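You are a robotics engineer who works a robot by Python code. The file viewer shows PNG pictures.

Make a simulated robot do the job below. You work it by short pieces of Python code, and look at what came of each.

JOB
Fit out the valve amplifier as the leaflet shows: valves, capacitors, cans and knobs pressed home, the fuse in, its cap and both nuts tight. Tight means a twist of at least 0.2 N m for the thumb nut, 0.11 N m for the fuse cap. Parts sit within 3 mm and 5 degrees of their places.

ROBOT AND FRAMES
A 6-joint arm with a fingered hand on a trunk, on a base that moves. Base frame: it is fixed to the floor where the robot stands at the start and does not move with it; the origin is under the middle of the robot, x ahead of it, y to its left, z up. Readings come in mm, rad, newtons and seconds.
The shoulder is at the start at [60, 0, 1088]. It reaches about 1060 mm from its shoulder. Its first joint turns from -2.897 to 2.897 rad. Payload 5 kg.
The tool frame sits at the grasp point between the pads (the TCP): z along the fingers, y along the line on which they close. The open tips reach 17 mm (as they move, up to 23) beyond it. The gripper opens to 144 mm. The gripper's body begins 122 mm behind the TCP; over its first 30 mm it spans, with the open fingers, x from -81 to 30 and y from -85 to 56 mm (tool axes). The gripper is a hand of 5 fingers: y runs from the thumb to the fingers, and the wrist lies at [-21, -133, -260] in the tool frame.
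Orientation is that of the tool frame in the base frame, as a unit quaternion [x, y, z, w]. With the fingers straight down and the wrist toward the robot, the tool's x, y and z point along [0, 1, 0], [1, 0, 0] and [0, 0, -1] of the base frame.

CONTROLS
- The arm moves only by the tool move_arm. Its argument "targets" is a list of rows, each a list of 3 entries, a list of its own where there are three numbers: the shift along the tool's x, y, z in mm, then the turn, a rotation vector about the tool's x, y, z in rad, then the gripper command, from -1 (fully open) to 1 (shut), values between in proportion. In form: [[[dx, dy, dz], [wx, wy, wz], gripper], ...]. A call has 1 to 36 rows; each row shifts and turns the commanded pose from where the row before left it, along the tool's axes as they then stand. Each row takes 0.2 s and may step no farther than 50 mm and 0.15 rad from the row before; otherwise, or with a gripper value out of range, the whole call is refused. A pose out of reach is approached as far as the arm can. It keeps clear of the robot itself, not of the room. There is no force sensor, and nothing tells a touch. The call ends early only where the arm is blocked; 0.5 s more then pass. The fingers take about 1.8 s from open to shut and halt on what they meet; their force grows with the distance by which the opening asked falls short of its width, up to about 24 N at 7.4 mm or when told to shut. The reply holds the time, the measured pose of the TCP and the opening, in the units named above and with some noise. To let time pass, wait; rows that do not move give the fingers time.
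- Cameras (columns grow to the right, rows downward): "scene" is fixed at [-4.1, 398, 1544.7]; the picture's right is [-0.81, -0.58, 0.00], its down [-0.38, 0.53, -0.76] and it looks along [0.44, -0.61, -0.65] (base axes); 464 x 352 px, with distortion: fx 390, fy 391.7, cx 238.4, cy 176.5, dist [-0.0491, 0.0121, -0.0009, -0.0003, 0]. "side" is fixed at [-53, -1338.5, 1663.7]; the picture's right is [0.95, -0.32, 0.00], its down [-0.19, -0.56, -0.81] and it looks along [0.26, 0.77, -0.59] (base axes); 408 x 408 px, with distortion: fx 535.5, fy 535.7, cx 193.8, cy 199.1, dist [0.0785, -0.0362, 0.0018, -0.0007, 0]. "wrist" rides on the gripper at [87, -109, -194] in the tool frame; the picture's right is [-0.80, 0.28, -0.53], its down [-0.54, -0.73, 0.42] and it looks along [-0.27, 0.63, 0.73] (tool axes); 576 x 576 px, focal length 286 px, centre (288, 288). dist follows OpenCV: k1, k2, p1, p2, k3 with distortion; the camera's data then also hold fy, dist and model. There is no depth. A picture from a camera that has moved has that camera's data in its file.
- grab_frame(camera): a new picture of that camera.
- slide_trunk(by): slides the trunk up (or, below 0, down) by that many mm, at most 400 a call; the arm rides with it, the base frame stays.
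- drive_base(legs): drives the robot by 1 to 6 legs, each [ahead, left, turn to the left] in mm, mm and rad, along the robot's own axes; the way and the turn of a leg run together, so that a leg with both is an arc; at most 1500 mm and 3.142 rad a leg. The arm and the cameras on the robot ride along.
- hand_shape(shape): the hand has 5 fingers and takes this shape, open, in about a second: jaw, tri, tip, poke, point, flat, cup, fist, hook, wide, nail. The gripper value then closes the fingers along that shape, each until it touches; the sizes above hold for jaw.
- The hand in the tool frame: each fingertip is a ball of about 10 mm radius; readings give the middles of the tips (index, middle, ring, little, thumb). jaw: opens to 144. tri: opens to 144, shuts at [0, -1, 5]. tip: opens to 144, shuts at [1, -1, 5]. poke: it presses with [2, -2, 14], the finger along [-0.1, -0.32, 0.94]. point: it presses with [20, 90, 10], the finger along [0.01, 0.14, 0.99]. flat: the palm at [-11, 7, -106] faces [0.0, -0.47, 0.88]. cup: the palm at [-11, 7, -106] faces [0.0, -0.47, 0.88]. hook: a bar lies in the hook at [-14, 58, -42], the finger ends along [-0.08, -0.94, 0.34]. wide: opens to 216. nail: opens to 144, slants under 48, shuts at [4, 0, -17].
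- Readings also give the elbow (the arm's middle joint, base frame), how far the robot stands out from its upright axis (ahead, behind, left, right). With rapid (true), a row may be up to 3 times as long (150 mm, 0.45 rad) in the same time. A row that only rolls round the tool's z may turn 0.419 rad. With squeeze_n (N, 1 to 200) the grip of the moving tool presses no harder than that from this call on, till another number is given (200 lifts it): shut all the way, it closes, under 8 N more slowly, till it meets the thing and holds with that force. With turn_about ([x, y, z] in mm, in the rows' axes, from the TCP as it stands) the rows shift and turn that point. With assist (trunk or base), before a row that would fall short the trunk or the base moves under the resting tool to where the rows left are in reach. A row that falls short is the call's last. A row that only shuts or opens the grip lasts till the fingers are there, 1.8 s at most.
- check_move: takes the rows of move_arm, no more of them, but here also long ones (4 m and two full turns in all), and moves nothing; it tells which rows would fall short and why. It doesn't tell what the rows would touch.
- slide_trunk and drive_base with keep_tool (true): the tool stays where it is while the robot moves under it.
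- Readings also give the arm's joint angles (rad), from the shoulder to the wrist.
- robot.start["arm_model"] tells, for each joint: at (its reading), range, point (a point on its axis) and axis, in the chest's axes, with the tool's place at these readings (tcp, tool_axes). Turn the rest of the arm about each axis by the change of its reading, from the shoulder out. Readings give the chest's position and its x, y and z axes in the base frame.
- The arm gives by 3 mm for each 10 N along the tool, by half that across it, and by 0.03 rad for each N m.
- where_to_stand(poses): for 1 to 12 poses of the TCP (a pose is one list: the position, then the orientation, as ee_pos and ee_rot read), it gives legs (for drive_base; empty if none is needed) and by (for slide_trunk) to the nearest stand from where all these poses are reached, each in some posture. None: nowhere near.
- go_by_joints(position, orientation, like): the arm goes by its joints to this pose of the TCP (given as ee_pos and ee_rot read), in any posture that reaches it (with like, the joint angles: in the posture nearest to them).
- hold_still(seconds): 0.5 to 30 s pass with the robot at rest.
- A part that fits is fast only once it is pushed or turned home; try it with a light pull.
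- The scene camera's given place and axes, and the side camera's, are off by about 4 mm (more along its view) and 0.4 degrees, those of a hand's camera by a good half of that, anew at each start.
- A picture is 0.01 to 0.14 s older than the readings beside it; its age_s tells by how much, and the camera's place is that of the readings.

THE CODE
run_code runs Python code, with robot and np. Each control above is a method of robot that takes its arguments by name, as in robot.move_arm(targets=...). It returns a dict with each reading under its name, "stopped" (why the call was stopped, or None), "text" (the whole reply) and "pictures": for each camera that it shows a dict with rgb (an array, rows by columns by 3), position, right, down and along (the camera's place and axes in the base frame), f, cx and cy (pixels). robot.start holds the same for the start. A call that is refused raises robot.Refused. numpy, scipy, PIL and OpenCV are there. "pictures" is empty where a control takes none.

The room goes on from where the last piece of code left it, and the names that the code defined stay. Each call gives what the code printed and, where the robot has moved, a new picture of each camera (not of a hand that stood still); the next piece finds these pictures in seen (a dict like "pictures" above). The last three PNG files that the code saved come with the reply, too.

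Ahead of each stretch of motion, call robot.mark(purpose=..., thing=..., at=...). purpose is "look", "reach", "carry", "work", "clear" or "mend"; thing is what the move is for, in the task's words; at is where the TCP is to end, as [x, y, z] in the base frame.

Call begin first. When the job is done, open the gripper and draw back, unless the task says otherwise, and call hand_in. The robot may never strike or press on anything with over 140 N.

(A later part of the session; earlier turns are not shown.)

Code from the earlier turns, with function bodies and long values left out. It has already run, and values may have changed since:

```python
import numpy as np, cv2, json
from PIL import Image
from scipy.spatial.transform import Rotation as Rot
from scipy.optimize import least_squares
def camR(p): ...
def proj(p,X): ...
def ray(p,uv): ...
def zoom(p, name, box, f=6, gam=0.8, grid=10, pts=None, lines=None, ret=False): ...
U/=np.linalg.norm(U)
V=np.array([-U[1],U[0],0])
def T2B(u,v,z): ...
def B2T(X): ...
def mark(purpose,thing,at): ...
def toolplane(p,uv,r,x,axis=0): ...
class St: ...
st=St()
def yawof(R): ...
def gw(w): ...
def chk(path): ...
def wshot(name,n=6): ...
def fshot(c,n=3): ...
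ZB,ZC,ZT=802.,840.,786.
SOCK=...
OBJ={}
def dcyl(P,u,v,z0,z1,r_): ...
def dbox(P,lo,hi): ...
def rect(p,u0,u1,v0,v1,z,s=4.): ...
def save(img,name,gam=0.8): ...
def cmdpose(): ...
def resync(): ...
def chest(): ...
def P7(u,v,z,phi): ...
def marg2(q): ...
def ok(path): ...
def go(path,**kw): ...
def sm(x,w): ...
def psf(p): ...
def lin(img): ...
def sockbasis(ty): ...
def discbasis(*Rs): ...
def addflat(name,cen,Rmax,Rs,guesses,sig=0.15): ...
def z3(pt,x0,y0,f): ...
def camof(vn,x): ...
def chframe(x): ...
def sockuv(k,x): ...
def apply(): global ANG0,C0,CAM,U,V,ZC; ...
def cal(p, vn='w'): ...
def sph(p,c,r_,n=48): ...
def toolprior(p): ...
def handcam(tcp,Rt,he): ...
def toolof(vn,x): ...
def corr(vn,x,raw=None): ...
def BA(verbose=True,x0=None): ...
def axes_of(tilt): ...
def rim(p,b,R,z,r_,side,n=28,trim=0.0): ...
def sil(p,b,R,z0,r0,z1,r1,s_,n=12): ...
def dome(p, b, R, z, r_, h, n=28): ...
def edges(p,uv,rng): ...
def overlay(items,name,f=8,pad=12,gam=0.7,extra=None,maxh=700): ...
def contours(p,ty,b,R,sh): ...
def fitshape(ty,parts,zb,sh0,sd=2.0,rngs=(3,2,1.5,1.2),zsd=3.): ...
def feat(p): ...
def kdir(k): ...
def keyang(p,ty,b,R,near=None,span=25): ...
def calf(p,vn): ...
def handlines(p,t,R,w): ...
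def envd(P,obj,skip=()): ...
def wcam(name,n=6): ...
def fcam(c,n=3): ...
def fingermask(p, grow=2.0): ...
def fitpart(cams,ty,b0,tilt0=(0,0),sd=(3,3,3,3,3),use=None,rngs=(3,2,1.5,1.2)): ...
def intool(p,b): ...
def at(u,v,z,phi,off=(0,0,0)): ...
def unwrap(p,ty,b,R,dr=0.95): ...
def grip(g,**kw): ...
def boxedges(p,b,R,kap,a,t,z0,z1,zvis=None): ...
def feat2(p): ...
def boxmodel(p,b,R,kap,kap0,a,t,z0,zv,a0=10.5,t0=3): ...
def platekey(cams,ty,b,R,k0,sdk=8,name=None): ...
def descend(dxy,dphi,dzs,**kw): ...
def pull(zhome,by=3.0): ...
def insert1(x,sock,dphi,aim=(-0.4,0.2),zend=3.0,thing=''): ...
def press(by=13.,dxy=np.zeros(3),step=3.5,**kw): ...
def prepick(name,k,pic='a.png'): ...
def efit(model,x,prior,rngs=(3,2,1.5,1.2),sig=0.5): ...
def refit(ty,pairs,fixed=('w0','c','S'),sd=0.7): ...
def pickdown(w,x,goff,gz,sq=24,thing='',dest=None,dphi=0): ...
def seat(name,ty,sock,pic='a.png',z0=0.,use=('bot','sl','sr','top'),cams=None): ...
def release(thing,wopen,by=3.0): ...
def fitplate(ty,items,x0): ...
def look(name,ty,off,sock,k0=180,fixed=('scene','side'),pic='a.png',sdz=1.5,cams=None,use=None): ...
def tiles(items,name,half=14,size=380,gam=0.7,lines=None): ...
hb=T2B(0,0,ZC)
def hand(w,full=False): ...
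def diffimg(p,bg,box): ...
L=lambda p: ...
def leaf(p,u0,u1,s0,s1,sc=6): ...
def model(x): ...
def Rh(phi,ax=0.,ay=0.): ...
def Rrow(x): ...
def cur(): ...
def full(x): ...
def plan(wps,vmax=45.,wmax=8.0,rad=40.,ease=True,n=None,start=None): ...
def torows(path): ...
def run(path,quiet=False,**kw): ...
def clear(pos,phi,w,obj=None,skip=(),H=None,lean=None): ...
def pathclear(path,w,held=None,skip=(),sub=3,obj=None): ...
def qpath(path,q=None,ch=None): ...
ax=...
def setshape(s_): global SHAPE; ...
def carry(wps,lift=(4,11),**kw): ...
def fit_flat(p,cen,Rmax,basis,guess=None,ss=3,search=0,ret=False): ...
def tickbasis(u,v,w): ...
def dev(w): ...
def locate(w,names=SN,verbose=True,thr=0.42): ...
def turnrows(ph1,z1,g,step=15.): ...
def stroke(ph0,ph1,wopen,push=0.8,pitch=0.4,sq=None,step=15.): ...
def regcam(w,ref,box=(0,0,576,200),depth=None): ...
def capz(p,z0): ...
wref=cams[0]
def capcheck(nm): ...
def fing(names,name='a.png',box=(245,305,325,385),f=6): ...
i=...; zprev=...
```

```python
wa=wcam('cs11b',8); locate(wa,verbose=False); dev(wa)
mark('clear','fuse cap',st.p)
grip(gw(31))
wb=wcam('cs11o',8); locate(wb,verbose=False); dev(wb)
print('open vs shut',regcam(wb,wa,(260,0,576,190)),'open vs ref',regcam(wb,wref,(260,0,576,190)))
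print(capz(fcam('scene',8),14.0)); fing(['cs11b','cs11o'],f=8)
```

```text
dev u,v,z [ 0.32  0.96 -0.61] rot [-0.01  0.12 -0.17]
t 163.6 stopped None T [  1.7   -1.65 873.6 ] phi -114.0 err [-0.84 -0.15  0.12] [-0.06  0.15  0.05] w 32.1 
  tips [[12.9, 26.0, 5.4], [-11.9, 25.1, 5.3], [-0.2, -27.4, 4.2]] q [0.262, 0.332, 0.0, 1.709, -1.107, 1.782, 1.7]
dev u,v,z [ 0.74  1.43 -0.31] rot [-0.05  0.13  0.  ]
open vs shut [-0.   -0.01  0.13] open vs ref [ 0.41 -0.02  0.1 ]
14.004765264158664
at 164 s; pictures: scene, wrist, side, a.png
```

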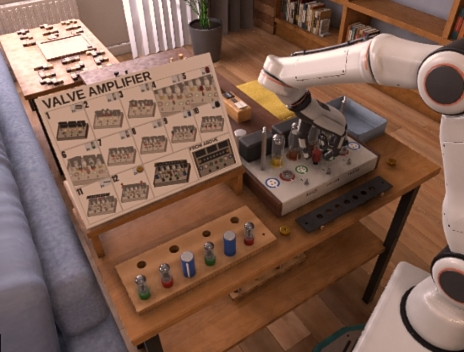

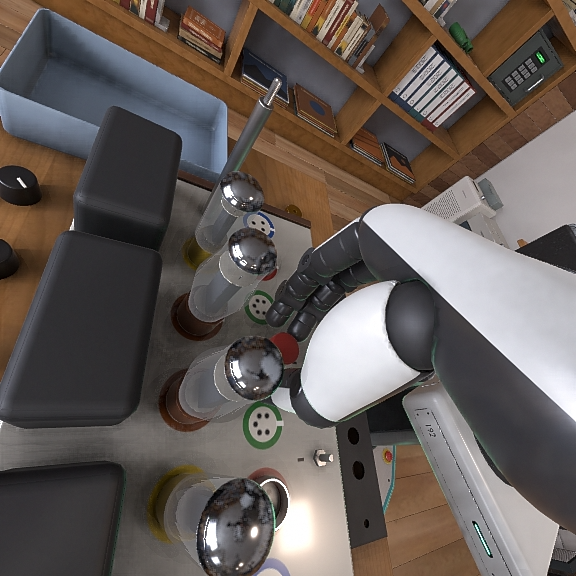

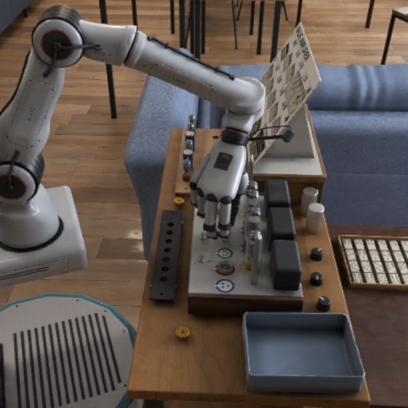

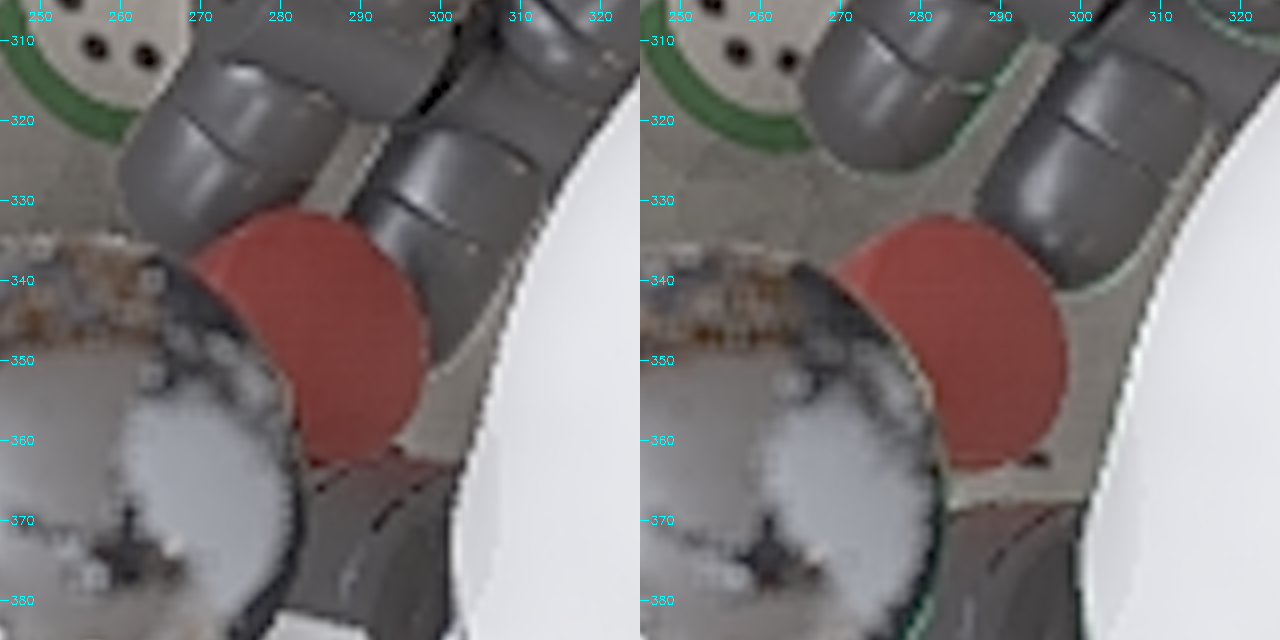

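```python
from scipy.ndimage import map_coordinates
import matplotlib
matplotlib.use('Agg')
import matplotlib.pyplot as plt
def caprim(w,ztop):
    img=w['rgb'].astype(float); lin=(img/255)**2.2; red=lin[...,0]-0.5*(lin[...,1]+lin[...,2])
    th=np.radians(np.arange(0,360,2.)); rr=np.linspace(9,16,57); out=[]
    for t in th:
        P=np.array([hb+[0,0,ztop]+r*(np.cos(t)*V-np.sin(t)*U) for r in rr]); uv=proj(w,P)
        s=map_coordinates(red,[uv[:,1],uv[:,0]],order=3,prefilter=True) if False else map_coordinates(red,[uv[:,1],uv[:,0]],order=1)
        a=np.median(s[:8]); b=np.median(s[-8:])
        out.append(9+np.clip((s-b)/(a-b),-.2,1.2).mean()*7 if a-b>0.05 else np.nan)
    return np.degrees(th),np.array(out)
fig,ax=plt.subplots(9,1,figsize=(14,14),sharex=True)
for a,(n,z) in zip(ax,[('cs4',15.05),('cs5',14.87),('cs6',14.67),('cs7',14.4),('cs8',14.16),('cs9',13.9),('cs10',13.9),('cs11b',14),('cs11o',14)]):
    th,r=caprim(CAM[n],z+27.6); k=np.isfinite(r)&(th>=140)&(th<=320)
    A=np.c_[np.ones(len(th)),np.cos(np.radians(th)),np.sin(np.radians(th))]; c=np.linalg.lstsq(A[k],r[k],rcond=None)[0]
    a.plot(th,r-A@c); a.set_ylim(-.5,.5); a.set_ylabel(n); a.grid()
plt.tight_layout(); plt.savefig('a.png',dpi=80)
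```

```text
Traceback (most recent call last):
  File "code85", line 2, in <module>
    import matplotlib
ModuleNotFoundError: No module named 'matplotlib'
at 164 s; pictures: none, as the robot has not moved
```

```python
from scipy.ndimage import map_coordinates
def caprim(w,ztop):
    img=w['rgb'].astype(float); lin=(img/255)**1.0; red=lin[...,0]-0.5*(lin[...,1]+lin[...,2])
    th=np.radians(np.arange(0,360,2.)); rr=np.linspace(9,16,57); out=[]
    for t in th:
        P=np.array([hb+[0,0,ztop]+r*(np.cos(t)*V-np.sin(t)*U) for r in rr]); uv=proj(w,P)
        s=map_coordinates(red,[uv[:,1],uv[:,0]],order=1)
        a=np.median(s[:8]); b=np.median(s[-8:])
        out.append(9+np.clip((s-b)/(a-b),-.2,1.2).mean()*7 if a-b>0.08 else np.nan)
    return np.degrees(th),np.array(out)
def plots(curves,name,ylim,W=1440,H=130,xl=(0,360),gx=30):
    im=np.full((H*len(curves),W,3),255,np.uint8)
    for i,(lab,x,y) in enumerate(curves):
        for g in np.arange(xl[0],xl[1],gx):
            X=int((g-xl[0])/(xl[1]-xl[0])*W); cv2.line(im,(X,i*H),(X,i*H+H),(220,220,220),1); cv2.putText(im,str(g),(X+2,i*H+H-4),0,.4,(120,120,120),1)
        cv2.line(im,(0,i*H),(W,i*H),(0,0,0),1); cv2.line(im,(0,i*H+H//2),(W,i*H+H//2),(200,200,200),1); cv2.putText(im,lab,(4,i*H+16),0,.5,(255,0,0),1)
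        k=np.isfinite(y); q=np.c_[(x[k]-xl[0])/(xl[1]-xl[0])*W,i*H+H-(np.clip(y[k],*ylim)-ylim[0])/(ylim[1]-ylim[0])*H]
        cv2.polylines(im,[np.round(q*16).astype(np.int32)],False,(0,0,200),1,cv2.LINE_AA,4)
    Image.fromarray(im).save(name)
cur_=[]
for (n,z) in [('cs4',15.05),('cs5',14.87),('cs6',14.67),('cs7',14.4),('cs8',14.16),('cs9',13.9),('cs10',13.9),('cs11b',14),('cs11o',14)]:
    th,r=caprim(CAM[n],z+27.6); k=np.isfinite(r)&(th>=120)&(th<=300)
    A=np.c_[np.ones(len(th)),np.cos(np.radians(th)),np.sin(np.radians(th))]; c=np.linalg.lstsq(A[k],r[k],rcond=None)[0]
    cur_.append((n+str(c),th,r-A@c))
plots(cur_,'a.png',(-.5,.5))
```

```text
at 164 s; pictures: a.png
```

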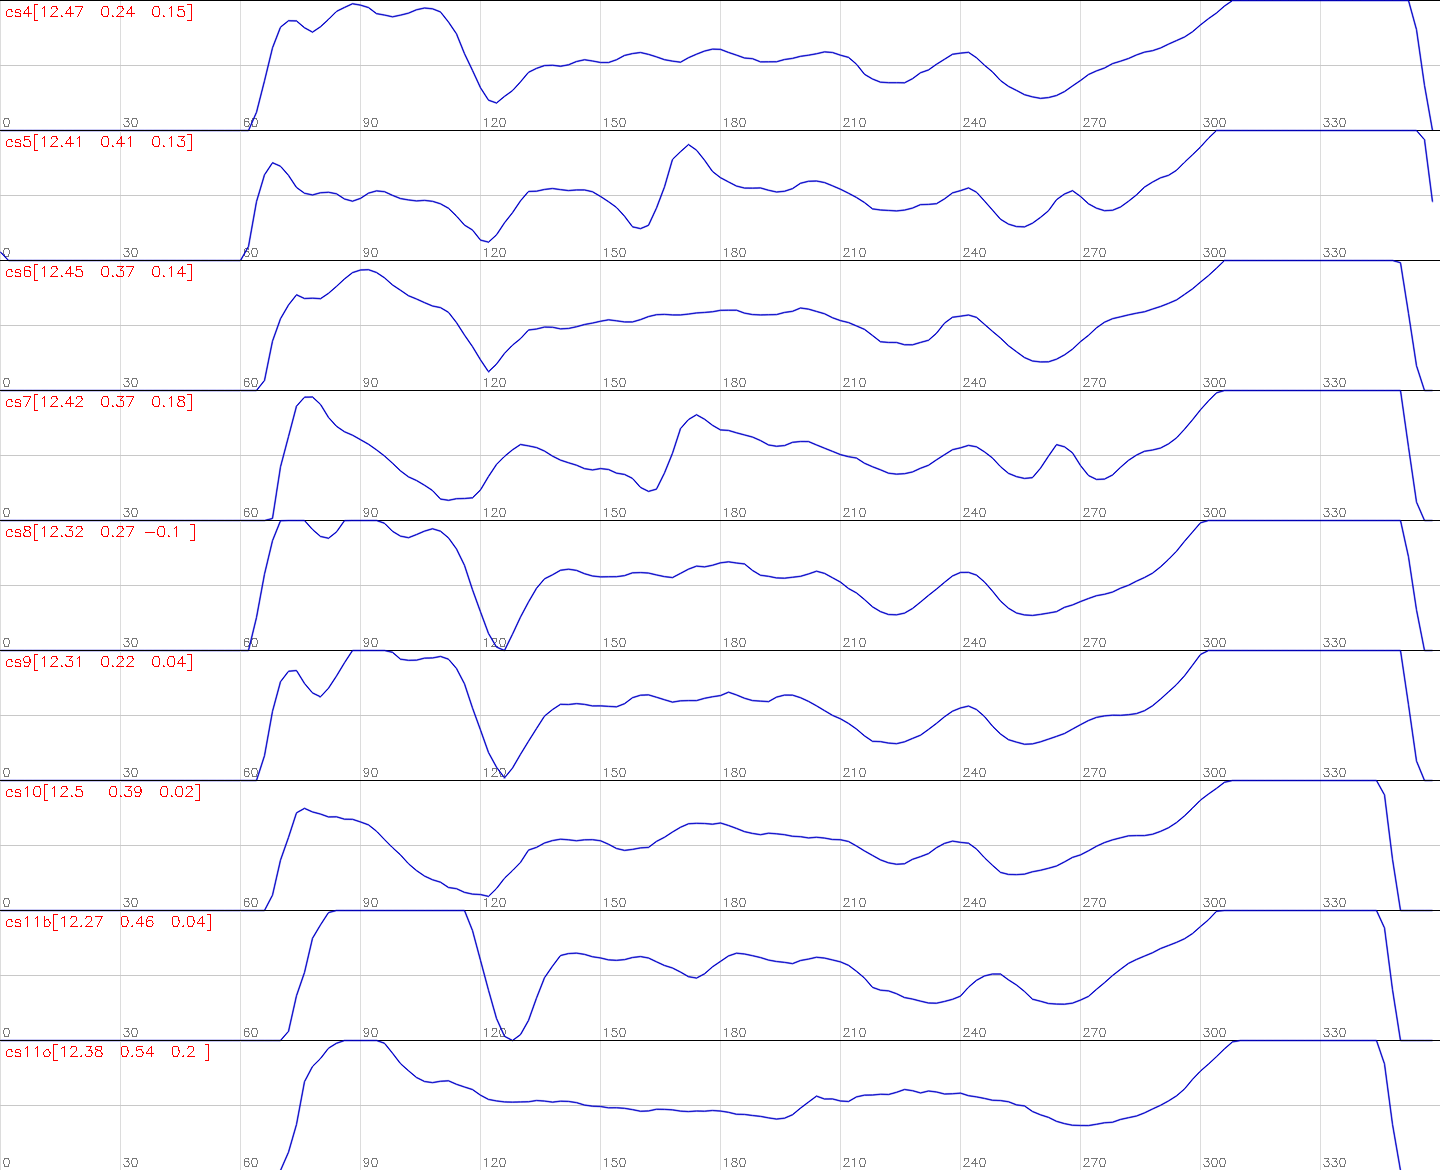

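```python
mark('work','fuse cap',st.p+[0,0,3])
p0_=st.p.copy()
go([np.r_[p0_,st.phi,1],np.r_[p0_+[0,0,1.5],st.phi,1],np.r_[p0_+[0,0,3.0],st.phi,1]],squeeze_n=24)
wa=wcam('cs12',6); locate(wa,verbose=False); dev(wa); print(capz(fcam('scene',8),14.2))
```

```text
t 165.3 stopped None T [  1.01  -1.27 873.  ] phi -114.0 err [-0.24  0.35 -3.48] [-0.02  0.26  0.05] w 17.8 
  tips [[13.1, 13.4, 5.2], [-13.4, 15.1, 4.9], [0.0, -21.5, 3.6]] q [0.26, 0.332, 0.0, 1.709, -1.107, 1.785, 1.698]
dev u,v,z [-0.18  1.22 -3.07] rot [-0.01  0.17 -0.  ]
13.876723745139316
at 165 s; pictures: scene, wrist, side
```

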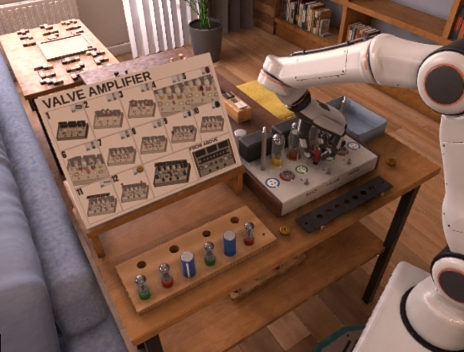

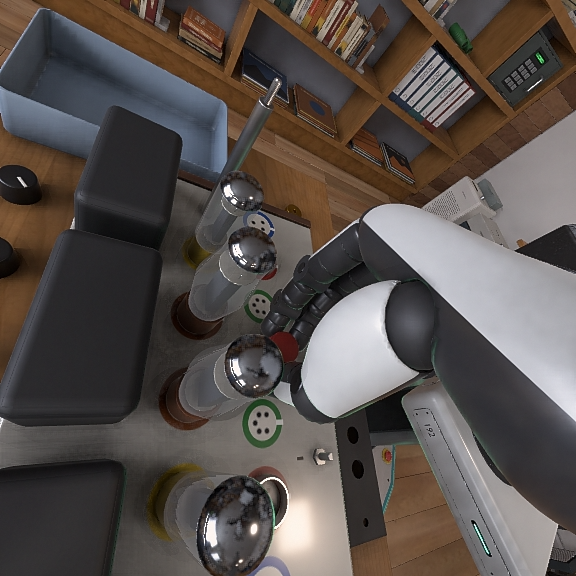

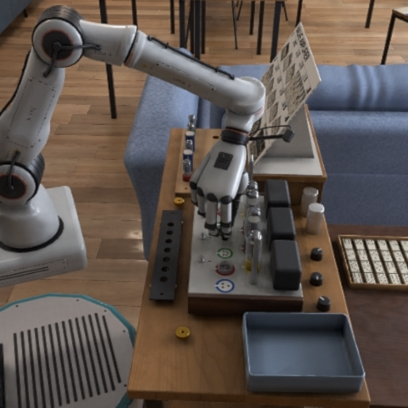

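```python
def caprim2(w,ztop,ths):
    img=w['rgb'].astype(float); lin=(img/255)**2.2; red=lin[...,0]-0.5*(lin[...,1]+lin[...,2])
    rr=np.linspace(9.5,15.5,49); out=[]
    for t in np.radians(ths):
        P=hb+[0,0,ztop]+rr[:,None]*(np.cos(t)*V-np.sin(t)*U); uv=proj(w,P)
        s=map_coordinates(red,[uv[:,1],uv[:,0]],order=1); a=np.median(s[:6]); b=np.median(s[-6:])
        out.append(9.5+np.clip((s-b)/(a-b),-.2,1.2).mean()*6)
    return np.array(out)
for n in ['c5_0','c5_1','cs4','cs5','cs6','cs7','cs8','cs9','cs10','cs11','cs11b','cs11o','cs12']:
    w=CAM[n]; ob=locate(w,verbose=False)
    d=w['position']-(hb+[0,0,41.6]); hz=np.hypot(*d[:2])/d[2]
    ths=np.arange(180,236,2.); r=caprim2(w,41.6,ths); a0=np.degrees(np.arctan2(d@U,-(d@V)))%360
    r2=caprim2(w,41.6,np.arange(134,156,2.)); r3=caprim2(w,41.6,np.arange(260,290,2.))
    print(n,'far %.2f  a %.2f b %.2f -> dz %.2f'%(r.mean(),r2.mean(),r3.mean(),(r.mean()-12.2)/hz),list(ob), B2T(w['tool'][0]))
```

```text
c5_0 far 13.03  a 12.85 b 12.66 -> dz 1.16 ['greenL', 'tL'] [  1.1   -0.71 875.73]
c5_1 far 12.95  a 12.76 b 12.82 -> dz 1.05 ['greenL', 'tL'] [  1.36   0.02 876.18]
cs4 far 12.78  a 12.87 b 12.56 -> dz 0.80 ['greenL', 'tL'] [  0.77  -0.32 875.08]
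cs5 far 12.49  a 12.57 b 12.38 -> dz 0.40 ['greenL', 'tL'] [  1.43  -1.16 874.95]
cs6 far 12.44  a 12.53 b 12.41 -> dz 0.33 ['greenL', 'tL'] [  0.83  -0.58 874.01]
cs7 far 12.29  a 12.43 b 12.13 -> dz 0.12 ['greenL', 'tL'] [  1.18  -0.59 873.9 ]
cs8 far 12.21  a 12.24 b 12.26 -> dz 0.01 ['greenL', 'tL'] [  0.5   -0.82 874.05]
cs9 far 11.98  a 12.25 b 12.00 -> dz -0.30 ['greenL', 'tL'] [  1.35  -1.37 873.74]
cs10 far 12.04  a 12.19 b 12.35 -> dz -0.22 ['greenL', 'tL'] [  0.79  -0.75 873.27]
cs11 far 11.86  a 12.21 b 12.14 -> dz -0.46 ['greenL', 'tL'] [  1.58   0.04 872.87]
cs11b far 11.86  a 12.17 b 12.13 -> dz -0.46 ['greenL', 'tL'] [  1.58   0.04 872.87]
cs11o far 11.88  a 12.23 b 12.01 -> dz -0.43 ['greenL', 'tL'] [  2.     0.51 873.17]
cs12 far 11.95  a 12.20 b 11.95 -> dz -0.33 ['greenL', 'tL'] [  1.08   0.3  873.41]
at 165 s; pictures: none, as the robot has not moved
```

```python
mark('work','fuse cap',p0_)
g=gw(31); rows=[np.r_[p0_+[0,0,1],-114,g]]*2+[np.r_[p0_+[0,0,0.5],-114+45*i/2,g] for i in (1,2)]+[np.r_[p0_+[0,0,0.5],-69,g],np.r_[p0_+[0,0,0.5],-69,1]]+[np.r_[p0_,-70-44*i/4,1] for i in range(5)]
go(rows,squeeze_n=24)
w,r_=capcheck('cs13'); print(capz(fcam('scene',8),14.2))
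r=caprim2(w,41.6,np.arange(180,236,2.)); print(r.mean(),caprim2(w,41.6,np.arange(134,156,2.)).mean(),caprim2(w,41.6,np.arange(260,290,2.)).mean())
```

```text
t 169.0 stopped None T [  2.2   -1.56 873.6 ] phi -114.0 err [-0.94 -0.65  0.12] [-0.19 -0.17 -0.31] w 13.5 
  tips [[12.3, 15.0, 5.6], [-13.5, 12.3, 5.3], [-0.8, -21.9, 4.1]] q [0.26, 0.328, 0.0, 1.712, -1.105, 1.784, 1.709]
dev u,v,z [-0.55 -0.03  0.16] rot [-0.16 -0.14 -0.3 ]
capz 13.578340388015022 reg [ 0.26 -0.15 -0.21]
13.626864020106837
11.752572874570175 11.945537586024232 12.063136537515053
at 169 s; pictures: scene, wrist, side
```

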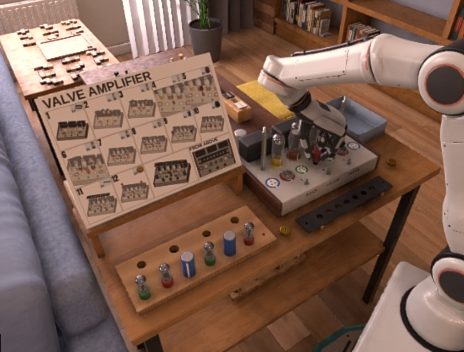

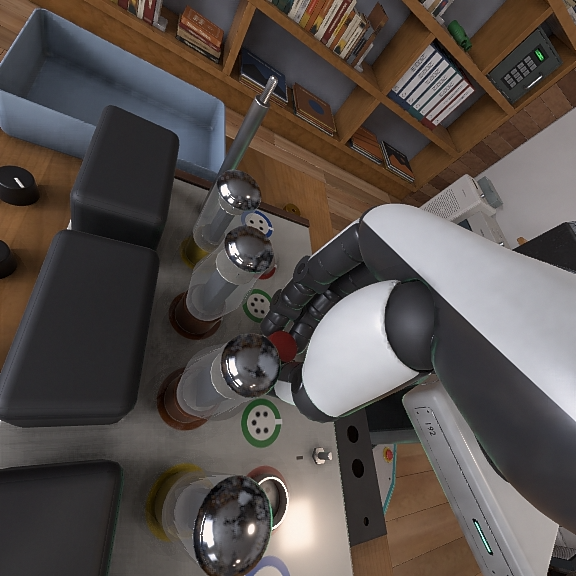

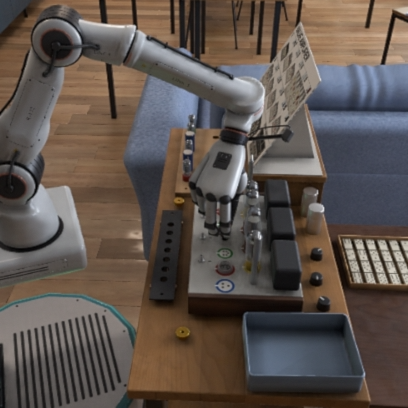

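```python
CH=[]
def capm(w):
    return np.array([caprim2(w,41.6,np.arange(180,236,2.)).mean(),caprim2(w,41.6,np.arange(134,156,2.)).mean(),caprim2(w,41.6,np.arange(260,290,2.)).mean()])
def capstroke(i):
    stroke(-69,-114,31,push=0.6,pitch=0.19,sq=24); w,r_=capcheck('cs%d'%i); m=capm(w); z=capz(CAM['cs%dS'%i],13.)
    CH.append((i,z,(m.mean()-12.2)/0.72,r_[2])); print('>>>',np.round(CH[-1],2),m); return r_[2]
for i in (14,15):
    if capstroke(i)>0.2: break
fing(['cs13','cs14','cs%d'%i])
```

```text
t 173.1 stopped None T [  1.    -2.35 873.3 ] phi -114.0 err [-1.24  0.75  0.01] [-0.04 -0.11 -0.31] w 14.8 
  tips [[12.9, 13.8, 5.5], [-12.9, 14.1, 5.0], [-2.3, -22.0, 3.9]] q [0.258, 0.33, 0.0, 1.712, -1.103, 1.782, 1.707]
dev u,v,z [-0.86  0.12 -0.34] rot [-0.05 -0.11 -0.28]
capz 13.434616160098244 reg [ 0.39 -0.15 -0.23]
>>> [14.   13.38 -0.55 -0.23] [11.6  11.86 11.96]
t 177.5 stopped None T [  1.41  -2.3  873.  ] phi -114.0 err [-1.34  0.35 -0.1 ] [-0.26 -0.02 -0.31] w 13.3 
  tips [[11.6, 14.9, 5.6], [-12.9, 14.1, 5.0], [-2.3, -22.0, 3.9]] q [0.258, 0.333, 0.0, 1.71, -1.107, 1.785, 1.709]
dev u,v,z [-0.57  0.28 -0.19] rot [-0.2  0.  -0.3]
capz 13.263919144053148 reg [ 0.35 -0.02 -0.26]
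>>> [15.   13.18 -0.68 -0.26] [11.52 11.71 11.9 ]
at 177 s; pictures: scene, wrist, side, a.png
```

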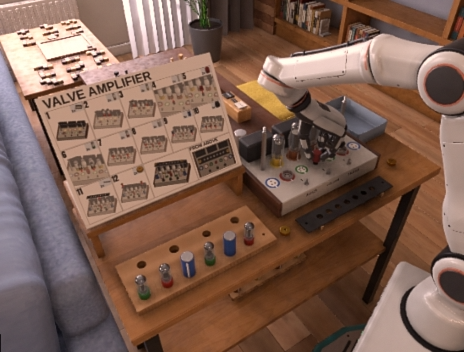

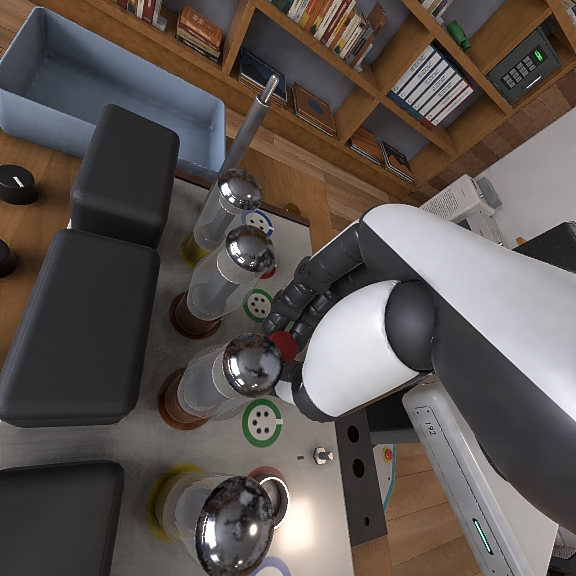

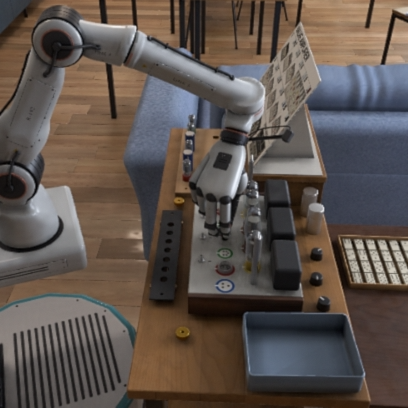

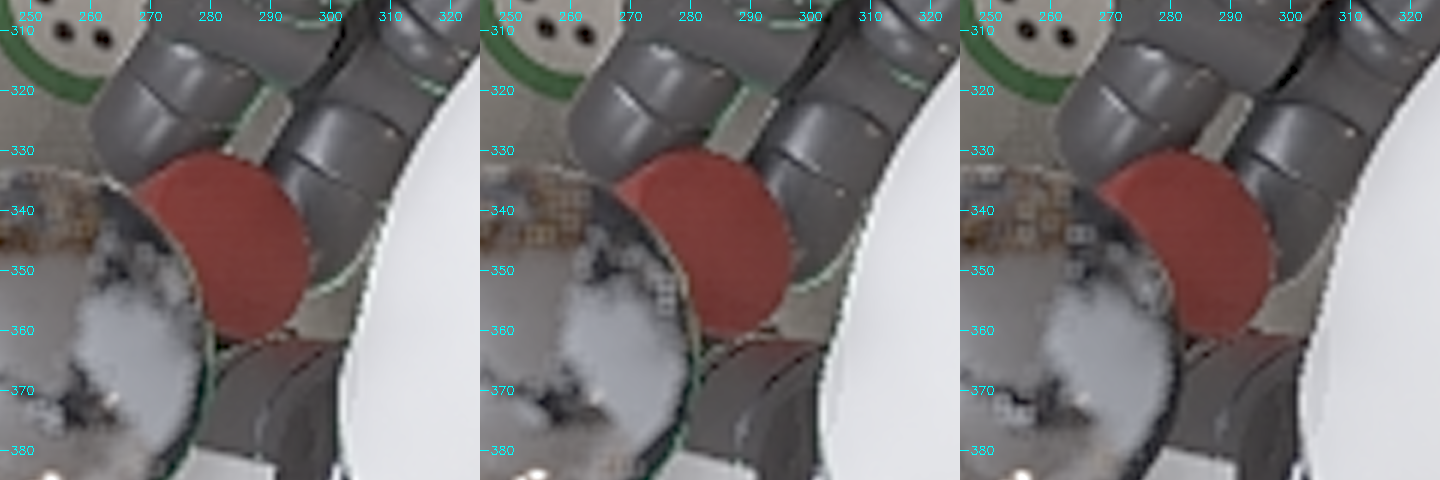

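```python
for i in range(16,21):
    y=capstroke(i)
    if y>0.1: break
    if len(CH)>2 and (CH[-3][1]-CH[-1][1])+(CH[-3][2]-CH[-1][2])<0.35: break
print(np.round(CH,2)); fing(['cs%d'%j for j in range(i-2,i+1)])
```

```text
t 181.6 stopped None T [  2.02  -2.49 874.3 ] phi -114.0 err [-1.74 -0.15  1.39] [-0.26 -0.02 -0.57] w 12.5 
  tips [[12.7, 13.3, 5.1], [-12.6, 13.6, 5.1], [-2.6, -22.0, 4.0]] q [0.26, 0.332, 0.0, 1.71, -1.105, 1.785, 1.707]
dev u,v,z [-0.15  0.16  0.59] rot [-0.19  0.01 -0.44]
capz 12.846247205440363 reg [ 0.33 -0.05 -0.36]
>>> [16.   12.77 -0.59 -0.36] [11.62 11.89 11.81]
t 185.8 stopped None T [  1.17  -2.5  872.3 ] phi -114.0 err [-1.44  0.65 -0.42] [-0.36  0.03 -0.31] w 15.2 
  tips [[12.3, 14.6, 6.2], [-12.9, 14.0, 4.8], [-2.2, -22.1, 4.5]] q [0.258, 0.332, 0.0, 1.712, -1.105, 1.782, 1.709]
dev u,v,z [-0.34  0.69 -0.18] rot [-0.27 -0.02 -0.22]
capz 12.884201896319382 reg [ 0.29 -0.08 -0.14]
>>> [17.   12.81 -0.64 -0.14] [11.45 11.91 11.85]
[[14.   13.38 -0.55 -0.23]
 [15.   13.18 -0.68 -0.26]
 [16.   12.77 -0.59 -0.36]
 [17.   12.81 -0.64 -0.14]]
at 186 s; pictures: scene, wrist, side, a.png
```

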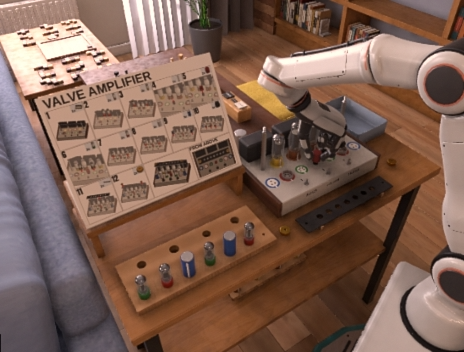

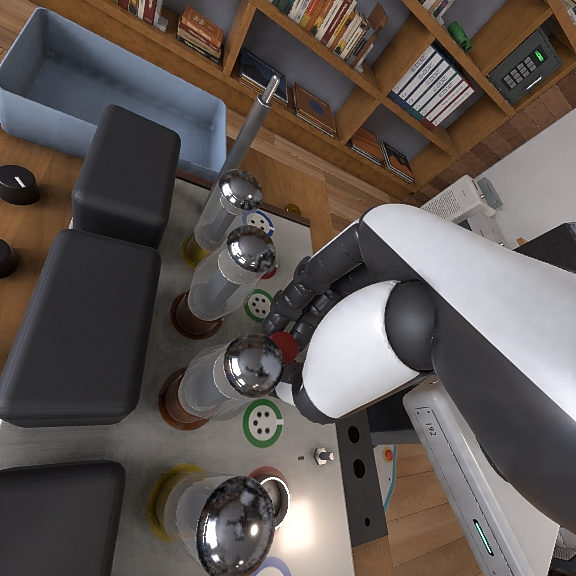

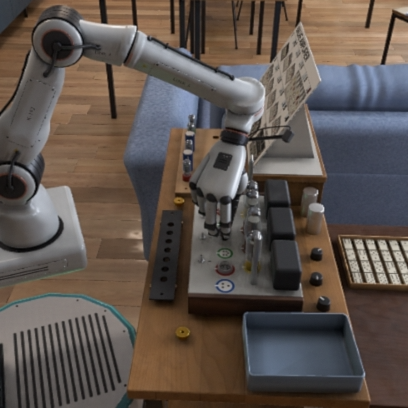

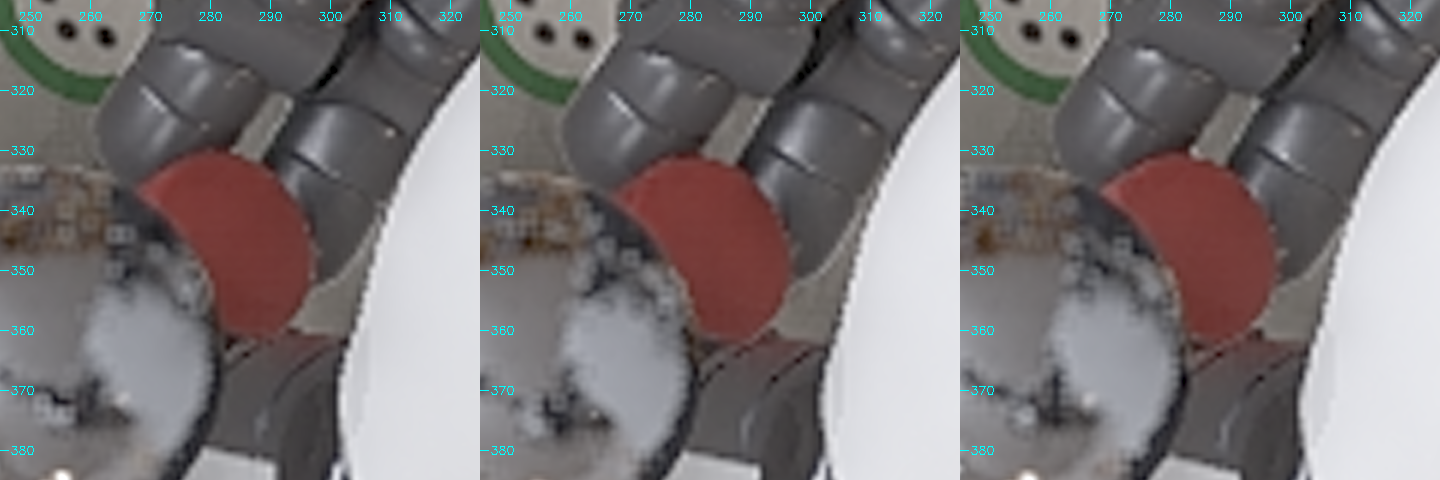

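```python
ns=['cs6S','cs9S','cs13S','cs17S']
box=(306,143,326,168)
ims=[zoom(CAM[n],None,box,18,0.7,grid=5,ret=True) for n in ns]
d=[zoom(np.clip(128+4*(CAM[n]['rgb'].astype(float)*CAM['cs6S']['rgb'][165:175,300:330].mean()/CAM[n]['rgb'][165:175,300:330].mean()-CAM['cs6S']['rgb']),0,255),None,box,18,1,grid=0,ret=True) for n in ns]
Image.fromarray(np.vstack([np.hstack(ims),np.hstack(d)])).save('a.png')
for n in ['cs6S','cs7S','cs8S','cs9S','cs10S','cs11S','cs13S','cs14S','cs15S','cs16S','cs17S']:
    p=CAM[n]; z=[fitpart([p],'cap',hb+[0,0,13.8],sd=(.02,.02,3,.02,.02),use=(u,),rngs=(1.5,1.2,1.2))[0][2]-ZC for u in('bot','far')]
    im=(p['rgb'].astype(float)/255)**2.2; ref=im[165:172,308:324].mean((0,1)); a=im[160:167,311:321]/ref
    print(n,np.round(z,2),'red sum',(a[...,0]-a[...,1]).sum().round(2),'lum',a[...,1].sum().round(2))
```

```text
cs6S [15.09 14.23] red sum 4.57 lum 24.35
cs7S [14.86 13.79] red sum 4.95 lum 24.97
cs8S [14.69 13.62] red sum 4.98 lum 25.08
cs9S [14.44 13.37] red sum 4.76 lum 24.72
cs10S [14.5  13.26] red sum 4.81 lum 24.38
cs11S [14.52 13.41] red sum 5.23 lum 23.64
cs13S [13.96 13.18] red sum 5.21 lum 24.29
cs14S [13.91 12.89] red sum 5.18 lum 24.46
cs15S [13.71 12.71] red sum 5.47 lum 23.45
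cs16S [13.31 12.39] red sum 6.07 lum 23.2
cs17S [13.32 12.49] red sum 6.17 lum 23.22
at 186 s; pictures: a.png
```

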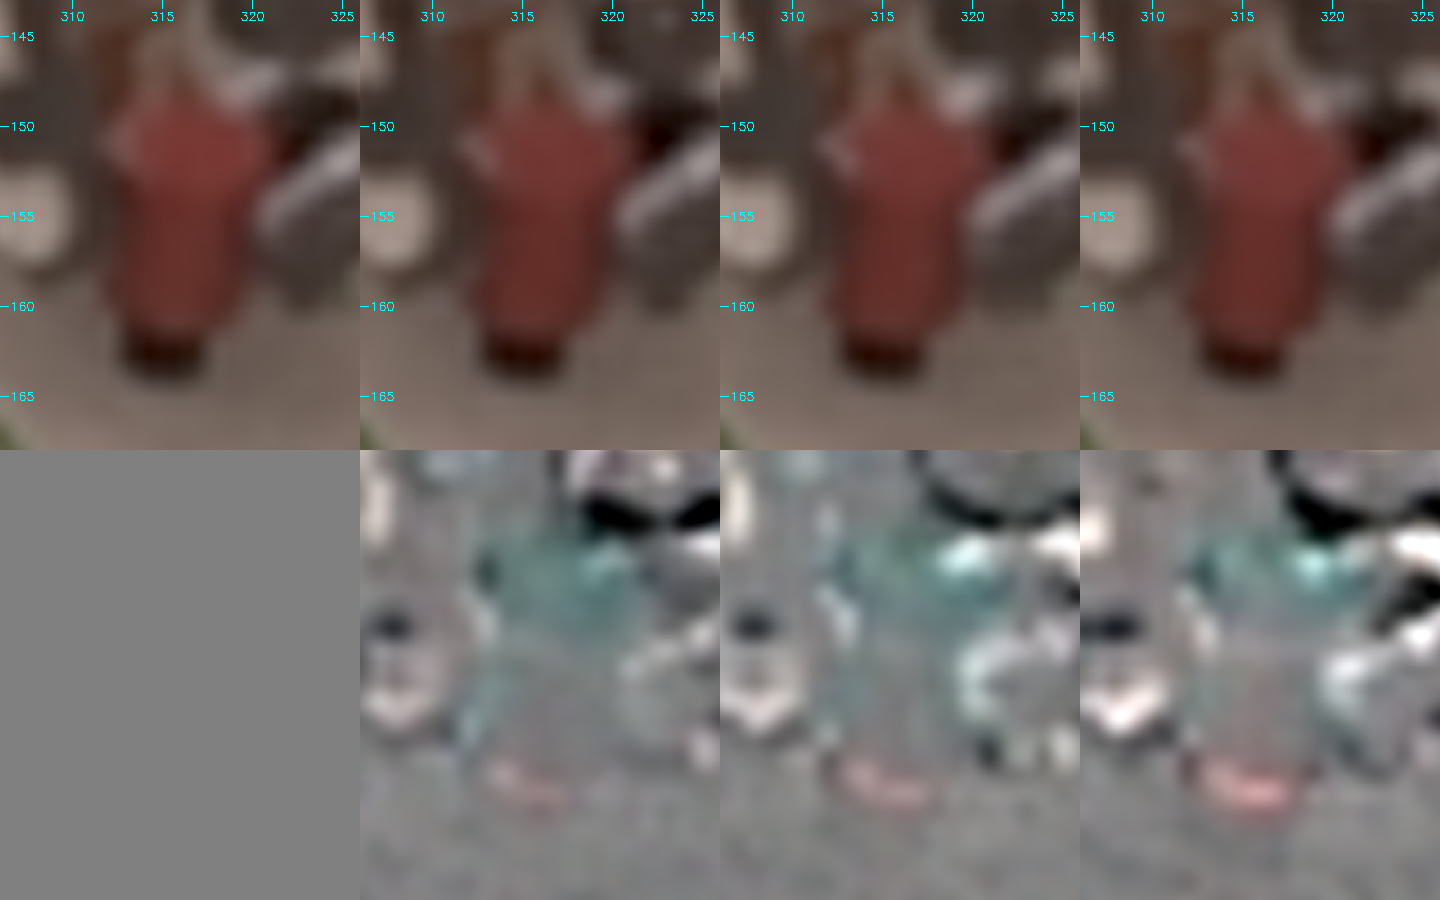

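```python
def g8(w): return cv2.cvtColor(w['rgb'].astype(np.float32),cv2.COLOR_RGB2GRAY)
ref=CAM['cs8']; A8=g8(ref)
# features with known or rough 3D places
near=[]
for k in ['greenL','greenR','blueR']:
    near.append(T2B(*SOCK[k],ZC))
near+=[T2B(-80,-34.4,ZC),T2B(-80,-53,ZC+6),T2B(-104,0,ZC+8)]
near=np.array(near); uvn=proj(ref,near)
m=np.zeros(A8.shape,np.uint8); m[0:190,290:576]=1
pf=cv2.goodFeaturesToTrack(A8.astype(np.uint8),80,0.03,8,mask=m).reshape(-1,2)
far=ref['position']+ray(ref,pf)*2000
def ecc(a,b,uv,h,guess):
    x,y=np.round(uv).astype(int); t=a[y-h:y+h+1,x-h:x+h+1]
    M=np.array([[1,0,x-h+guess[0]],[0,1,y-h+guess[1]]],np.float32)
    try: c,M=cv2.findTransformECC(t,b,M,cv2.MOTION_TRANSLATION,(3,60,1e-6),None,3)
    except Exception: return None
    return M[:,2]-[x-h,y-h]
def relocate(w):
    locate(w,verbose=False); B=g8(w); P=[];O=[];S=[]
    for Pt,uv,h,s in [(near[i],uvn[i],hh,.03) for i,hh in zip(range(6),(20,9,9,6,10,12))]+[(far[i],pf[i],8,.08) for i in range(len(pf))]:
        if min(uv)<h+2 or max(uv)>573-h: continue
        d=ecc(A8,B,uv,h,proj(w,Pt)[0]-uv)
        if d is not None: P.append(Pt);O.append(uv+d);S.append(s)
    P,O,S=map(np.array,(P,O,S)); R0=camR(w); p0=w['position'].copy()
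    def cam(e):
        R=R0@Rot.from_rotvec(np.radians(e[3:])).as_matrix().T; q=dict(w); q.update(position=p0+e[:3],right=R[0],down=R[1],along=R[2]); return q
    o=least_squares(lambda e:np.r_[((proj(cam(e),P)-O)/S[:,None]).ravel(),e[:3]/2],np.zeros(6),loss='soft_l1')
    return cam(o.x),o.x,np.abs(o.fun[:12]).max()*.03
def capzw(q):
    z=42.
    for it in range(4):
        r=np.array([caprim2(q,z,np.arange(*a,2.)).mean() for a in((180,236),(134,156),(260,290))]); z+=((r@[.6,.2,.2])-12.4)/0.62
    return z-27.6,r
for n in ['c5_0','c5_1','cs4','cs5','cs6','cs7','cs8','cs9','cs10','cs11','cs11o','cs12','cs13','cs14','cs15','cs16','cs17']:
    q,e,mx=relocate(CAM[n]); z,r=capzw(q); print(n,'%.2f'%z,r,e,'%.2f'%mx)
```

```text
c5_0 15.16 [12.4  12.42 12.39] [ 0.31 -0.05  0.13  0.02  0.04  0.04] 0.40
c5_1 14.93 [12.37 12.47 12.44] [-0.23 -0.18 -0.31  0.04 -0.01 -0.03] 0.26
cs4 14.77 [12.36 12.44 12.49] [ 0.31 -0.4   0.43  0.11  0.    0.06] 0.48
cs5 14.38 [12.39 12.45 12.39] [ 0.09 -0.12  0.24  0.01  0.01 -0.01] 0.98
cs6 14.20 [12.38 12.41 12.46] [-0.07 -0.36  0.41  0.08 -0.06 -0.01] 0.43
cs7 13.89 [12.41 12.43 12.32] [ 0.09 -0.32  0.41  0.04 -0.03 -0.03] 0.36
cs8 13.67 [12.42 12.33 12.38] [-0.   -0.    0.03  0.   -0.    0.  ] 0.04
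cs9 13.35 [12.41 12.35 12.38] [ 0.11 -0.19  0.32  0.04 -0.01  0.02] 0.26
cs10 13.26 [12.36 12.37 12.54] [-0.06 -0.1  -0.13  0.06 -0.02  0.05] 0.63
cs11 13.11 [12.37 12.48 12.39] [-0.04  0.15  0.08 -0.   -0.03  0.04] 1.49
cs11o 13.23 [12.37 12.51 12.34] [-0.24 -0.13  0.3   0.02 -0.07 -0.01] 0.96
cs12 13.18 [12.42 12.44 12.26] [ 0.02 -0.07  0.27  0.03 -0.04  0.03] 1.67
cs13 12.70 [12.4  12.31 12.43] [ 0.11  0.03 -0.36  0.01  0.06  0.04] 0.29
cs14 12.60 [12.41 12.41 12.33] [ 0.09 -0.01 -0.1   0.    0.03 -0.02] 0.53
cs15 12.24 [12.45 12.06 12.51] [ 0.15 -0.42 -0.24  0.08  0.05 -0.04] 0.85
cs16 12.15 [12.37 12.5  12.28] [-0.14 -0.25 -0.51  0.09  0.01 -0.  ] 0.69
cs17 12.17 [12.34 12.47 12.46] [ 0.18 -0.48 -0.14  0.13  0.04  0.  ] 1.18
at 186 s; pictures: none, as the robot has not moved
```

```python
def capstroke(i):
    stroke(-69,-114,31,push=0.6,pitch=0.15,sq=24); w,r_=capcheck('cs%d'%i); q,e,mx=relocate(w); zw,r=capzw(q); z=capz(CAM['cs%dS'%i],13.)
    CH.append((i,z,zw,r_[2])); print('>>>',np.round(CH[-1],2),r); return r_[2]
capstroke(18); fing(['cs16','cs17','cs18'])
```

```text
t 190.0 stopped None T [  0.98  -2.57 871.1 ] phi -114.0 err [-1.44  0.85 -1.47] [-0.26 -0.02 -0.31] w 12.3 
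  tips [[13.9, 14.4, 6.5], [-12.8, 12.6, 4.6], [-0.7, -21.4, 4.1]] q [0.26, 0.332, 0.0, 1.712, -1.105, 1.782, 1.71]
dev u,v,z [-0.36 -0.11 -0.58] rot [-0.21 -0.03 -0.29]
capz 12.591359480497431 reg [ 0.33 -0.04 -0.23]
>>> [18.   12.51 11.71 -0.23] [12.41 12.27 12.44]
at 190 s; pictures: scene, wrist, side, a.png
```

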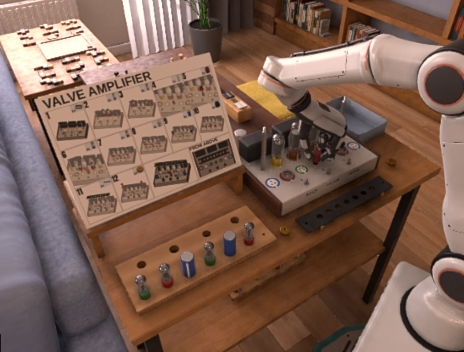

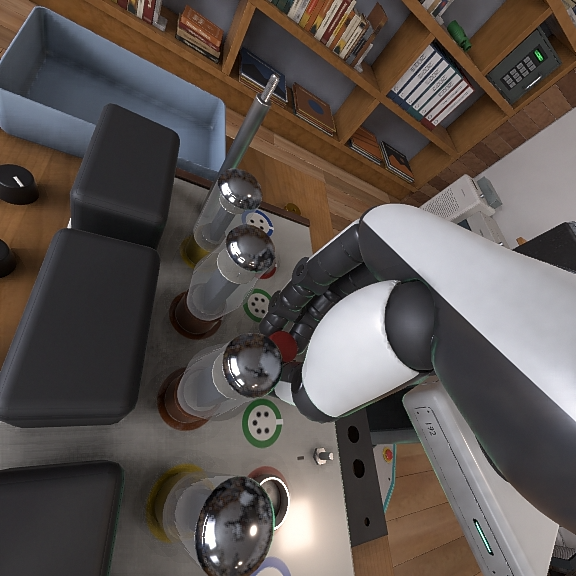

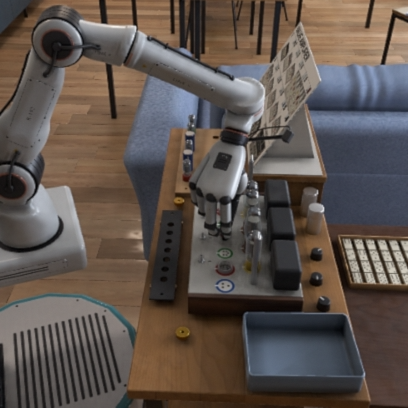

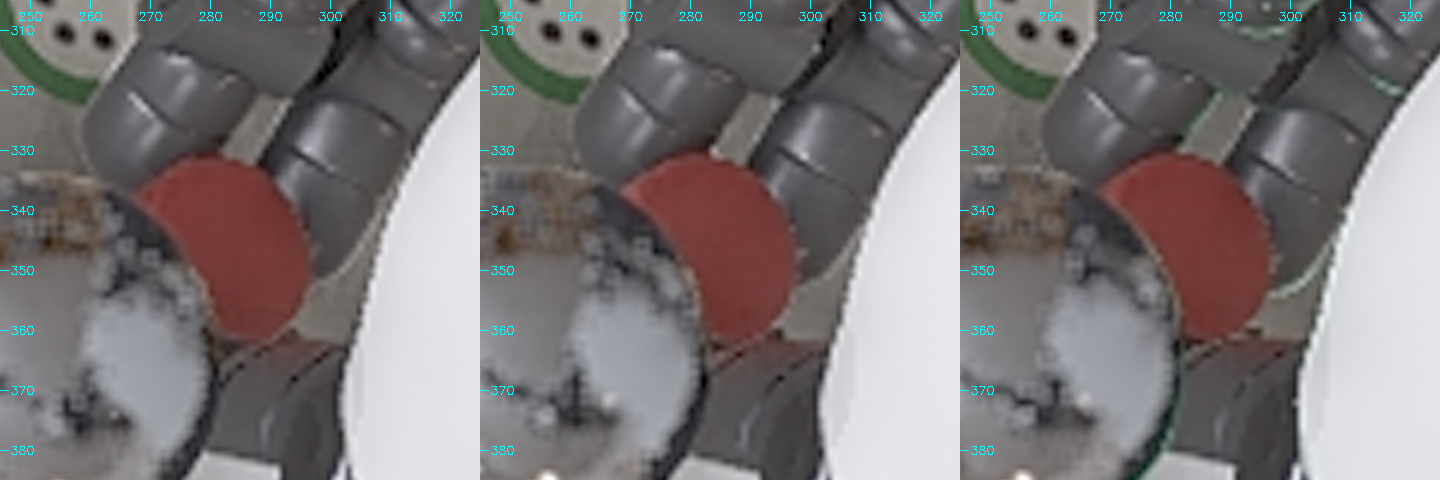

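```python
print(OBJ)
for lean in [(0,0),(0,8),(0,-8),(8,0),(-8,0),(0,15),(0,-15)]:
    print(lean,[(ph,round(clear(st.p,ph,31,skip=('holder',),lean=lean)[0],1)) for ph in range(-150,-20,10)])
print(list(CAM))
```

```text
{'green1': ['green', -580.3, -108.1, 796.4], 'green2': ['green', -415.2, -107.9, 796.4], 'red1': ['red', -525.3, -108, 796.4], 'red2': ['red', -305.1, -107.9, 796.4], 'blue1': ['blue', -470.3, -107.9, 796.4], 'blue2': ['blue', -360.2, -107.9, 796.4], 'can1': ['can', -178, 223, 779.9], 'can2': ['can', -107, 229, 779.9], 'knob1': ['knob', 0, 221, 779.9], 'knob2': ['knob', 83, 208, 779.9], 'knob3': ['knob', 156, 213, 779.9], 'nutL': ['nut', -206, -123, 779.9], 'nutR': ['nut', 250, -85, 779.9], 'brownL': ['brown', np.float64(-32.98128604466601), np.float64(60.066119205962224), np.float64(838.2728431380034)], 'brownR': ['brown', np.float64(32.98128604466601), np.float64(60.066119205962224), np.float64(838.2728431380034)], 'yellowR': ['yellow', np.float64(95.03424134798061), np.float64(60.066119205962224), np.float64(838.2728431380034)], 'yellowL': ['yellow', np.float64(-95.03424134798061), np.float64(60.066119205962224), np.float64(838.2728431380034)], 'holder': ['holder', 0, 0, np.float64(838.2728431380034)], 'shaftL': ['shaft', -80, -53, np.float64(838.2728431380034)], 'shaftM': ['shaft', 0, -53, np.float64(838.2728431380034)], 'shaftR': ['shaft', 80, -53, np.float64(838.2728431380034)]}
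(0, 0) [(-150, -20.2), (-140, -15.9), (-130, -7.5), (-120, 2.1), (-110, 11.9), (-100, 19.3), (-90, 19.3), (-80, 11.8), (-70, 3.7), (-60, -5.3), (-50, -12.5), (-40, -14.2), (-30, -14.1)]
(0, 8) [(-150, -16.4), (-140, -7.7), (-130, 2.1), (-120, 10.3), (-110, 17.2), (-100, 17.5), (-90, 17.5), (-80, 13.4), (-70, 6.6), (-60, -0.4), (-50, -8.1), (-40, -13.9), (-30, -14.4)]
(0, -8) [(-150, -17.4), (-140, -21.1), (-130, -16.6), (-120, -8.3), (-110, 1.0), (-100, 10.7), (-90, 16.1), (-80, 6.9), (-70, -2.2), (-60, -11.0), (-50, -15.2), (-40, -14.9), (-30, -17.1)]
(8, 0) [(-150, -9.1), (-140, -7.0), (-130, -1.9), (-120, 4.9), (-110, 12.6), (-100, 15.9), (-90, 15.9), (-80, 12.1), (-70, 3.7), (-60, -6.1), (-50, -15.3), (-40, -18.9), (-30, -16.5)]
(-8, 0) [(-150, -28.7), (-140, -20.5), (-130, -9.1), (-120, 2.3), (-110, 12.9), (-100, 16.1), (-90, 16.1), (-80, 11.7), (-70, 4.1), (-60, -2.7), (-50, -7.7), (-40, -9.8), (-30, -11.6)]
(0, 15) [(-150, -10.1), (-140, -0.7), (-130, 5.5), (-120, 11.9), (-110, 16.1), (-100, 16.1), (-90, 16.1), (-80, 14.7), (-70, 7.9), (-60, 2.0), (-50, -4.3), (-40, -10.9), (-30, -14.0)]
(0, -15) [(-150, -11.4), (-140, -20.2), (-130, -22.9), (-120, -17.5), (-110, -8.6), (-100, 0.9), (-90, 6.8), (-80, -3.0), (-70, -11.5), (-60, -16.5), (-50, -17.2), (-40, -15.0), (-30, -19.3)]
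['S', 'D', 'w0', 'w2', 'a', 'b', 'c', 'd', 'e', 'f', 'g', 'h', 'i', 'j', 'k', 'l', 'm', 'n', 'o', 'p', 'q', 'r', 's', 't', 'u', 'v', 'x', 'y', 'z', 'f1', 'f2', 'f3', 'f4', 'f5', 'f6', 'f7', 'c1', 'c2', 'c3', 'c4', 'c5_0', 'c5_1', 'cs4', 'cs5', 'cs5b', 'cs6', 'cs6S', 'cs7', 'cs7S', 'cs8', 'cs8S', 'cs9', 'cs9S', 'cs10', 'cs10S', 'cs11', 'cs11S', 'cs11b', 'cs11o', 'cs12', 'cs13', 'cs13S', 'cs14', 'cs14S', 'cs15', 'cs15S', 'cs16', 'cs16S', 'cs17', 'cs17S', 'cs18', 'cs18S']
at 190 s; pictures: none, as the robot has not moved
```

```python
cc=st.p+st.R@np.array([0,0,5.])
def stroke2(c,ph0,ph1,wopen,lean,push=0.6,sq=24,step=8.3,dry=False,zt=5.):
    g=gw(wopen); P=lambda ph,dz,ln=lean: c+[0,0,dz]-Rh(ph,*ln)@np.array([0,0,zt])
    l0=st.lean.copy(); rows=[np.r_[st.p,st.phi,g,l0]]
    same=np.allclose(l0,lean,atol=.01)
    n=int(np.ceil(abs(ph0-st.phi)/(22.5 if same and not np.any(lean) else 8.2)))
    for i in range(1,n+1):
        ph=st.phi+(ph0-st.phi)*i/n; ln=l0+(np.array(lean)-l0)*min(1,i/n*1.0); rows.append(np.r_[P(ph,push,ln),ph,g,ln])
    rows+=[np.r_[P(ph0,push),ph0,g,lean],np.r_[P(ph0,push),ph0,1,lean]]
    n=int(np.ceil(abs(ph1-ph0)/step)); rows+=[np.r_[P(ph0+(ph1-ph0)*i/n,0),ph0+(ph1-ph0)*i/n,1,lean] for i in range(1,n+1)]
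    return rows if dry else go(rows,squeeze_n=sq)
rows=stroke2(cc-[0,0,.3],-67,-125,31,(0,10),dry=True); print(len(rows))
print([clear(r[:3],r[3],31,skip=('holder',),lean=r[5:7]) for r in rows])
```

```text
16
[(8.0, 'brownL'), (17.9, 'brownL'), (18.8, 'chassis'), (18.5, 'chassis'), (15.5, 'brownR'), (10.6, 'brownR'), (5.9, 'brownR'), (5.9, 'brownR'), (5.9, 'brownR'), (11.4, 'brownR'), (16.7, 'chassis'), (16.7, 'chassis'), (16.7, 'chassis'), (16.7, 'chassis'), (13.8, 'brownL'), (8.2, 'brownL')]
at 190 s; pictures: none, as the robot has not moved
```

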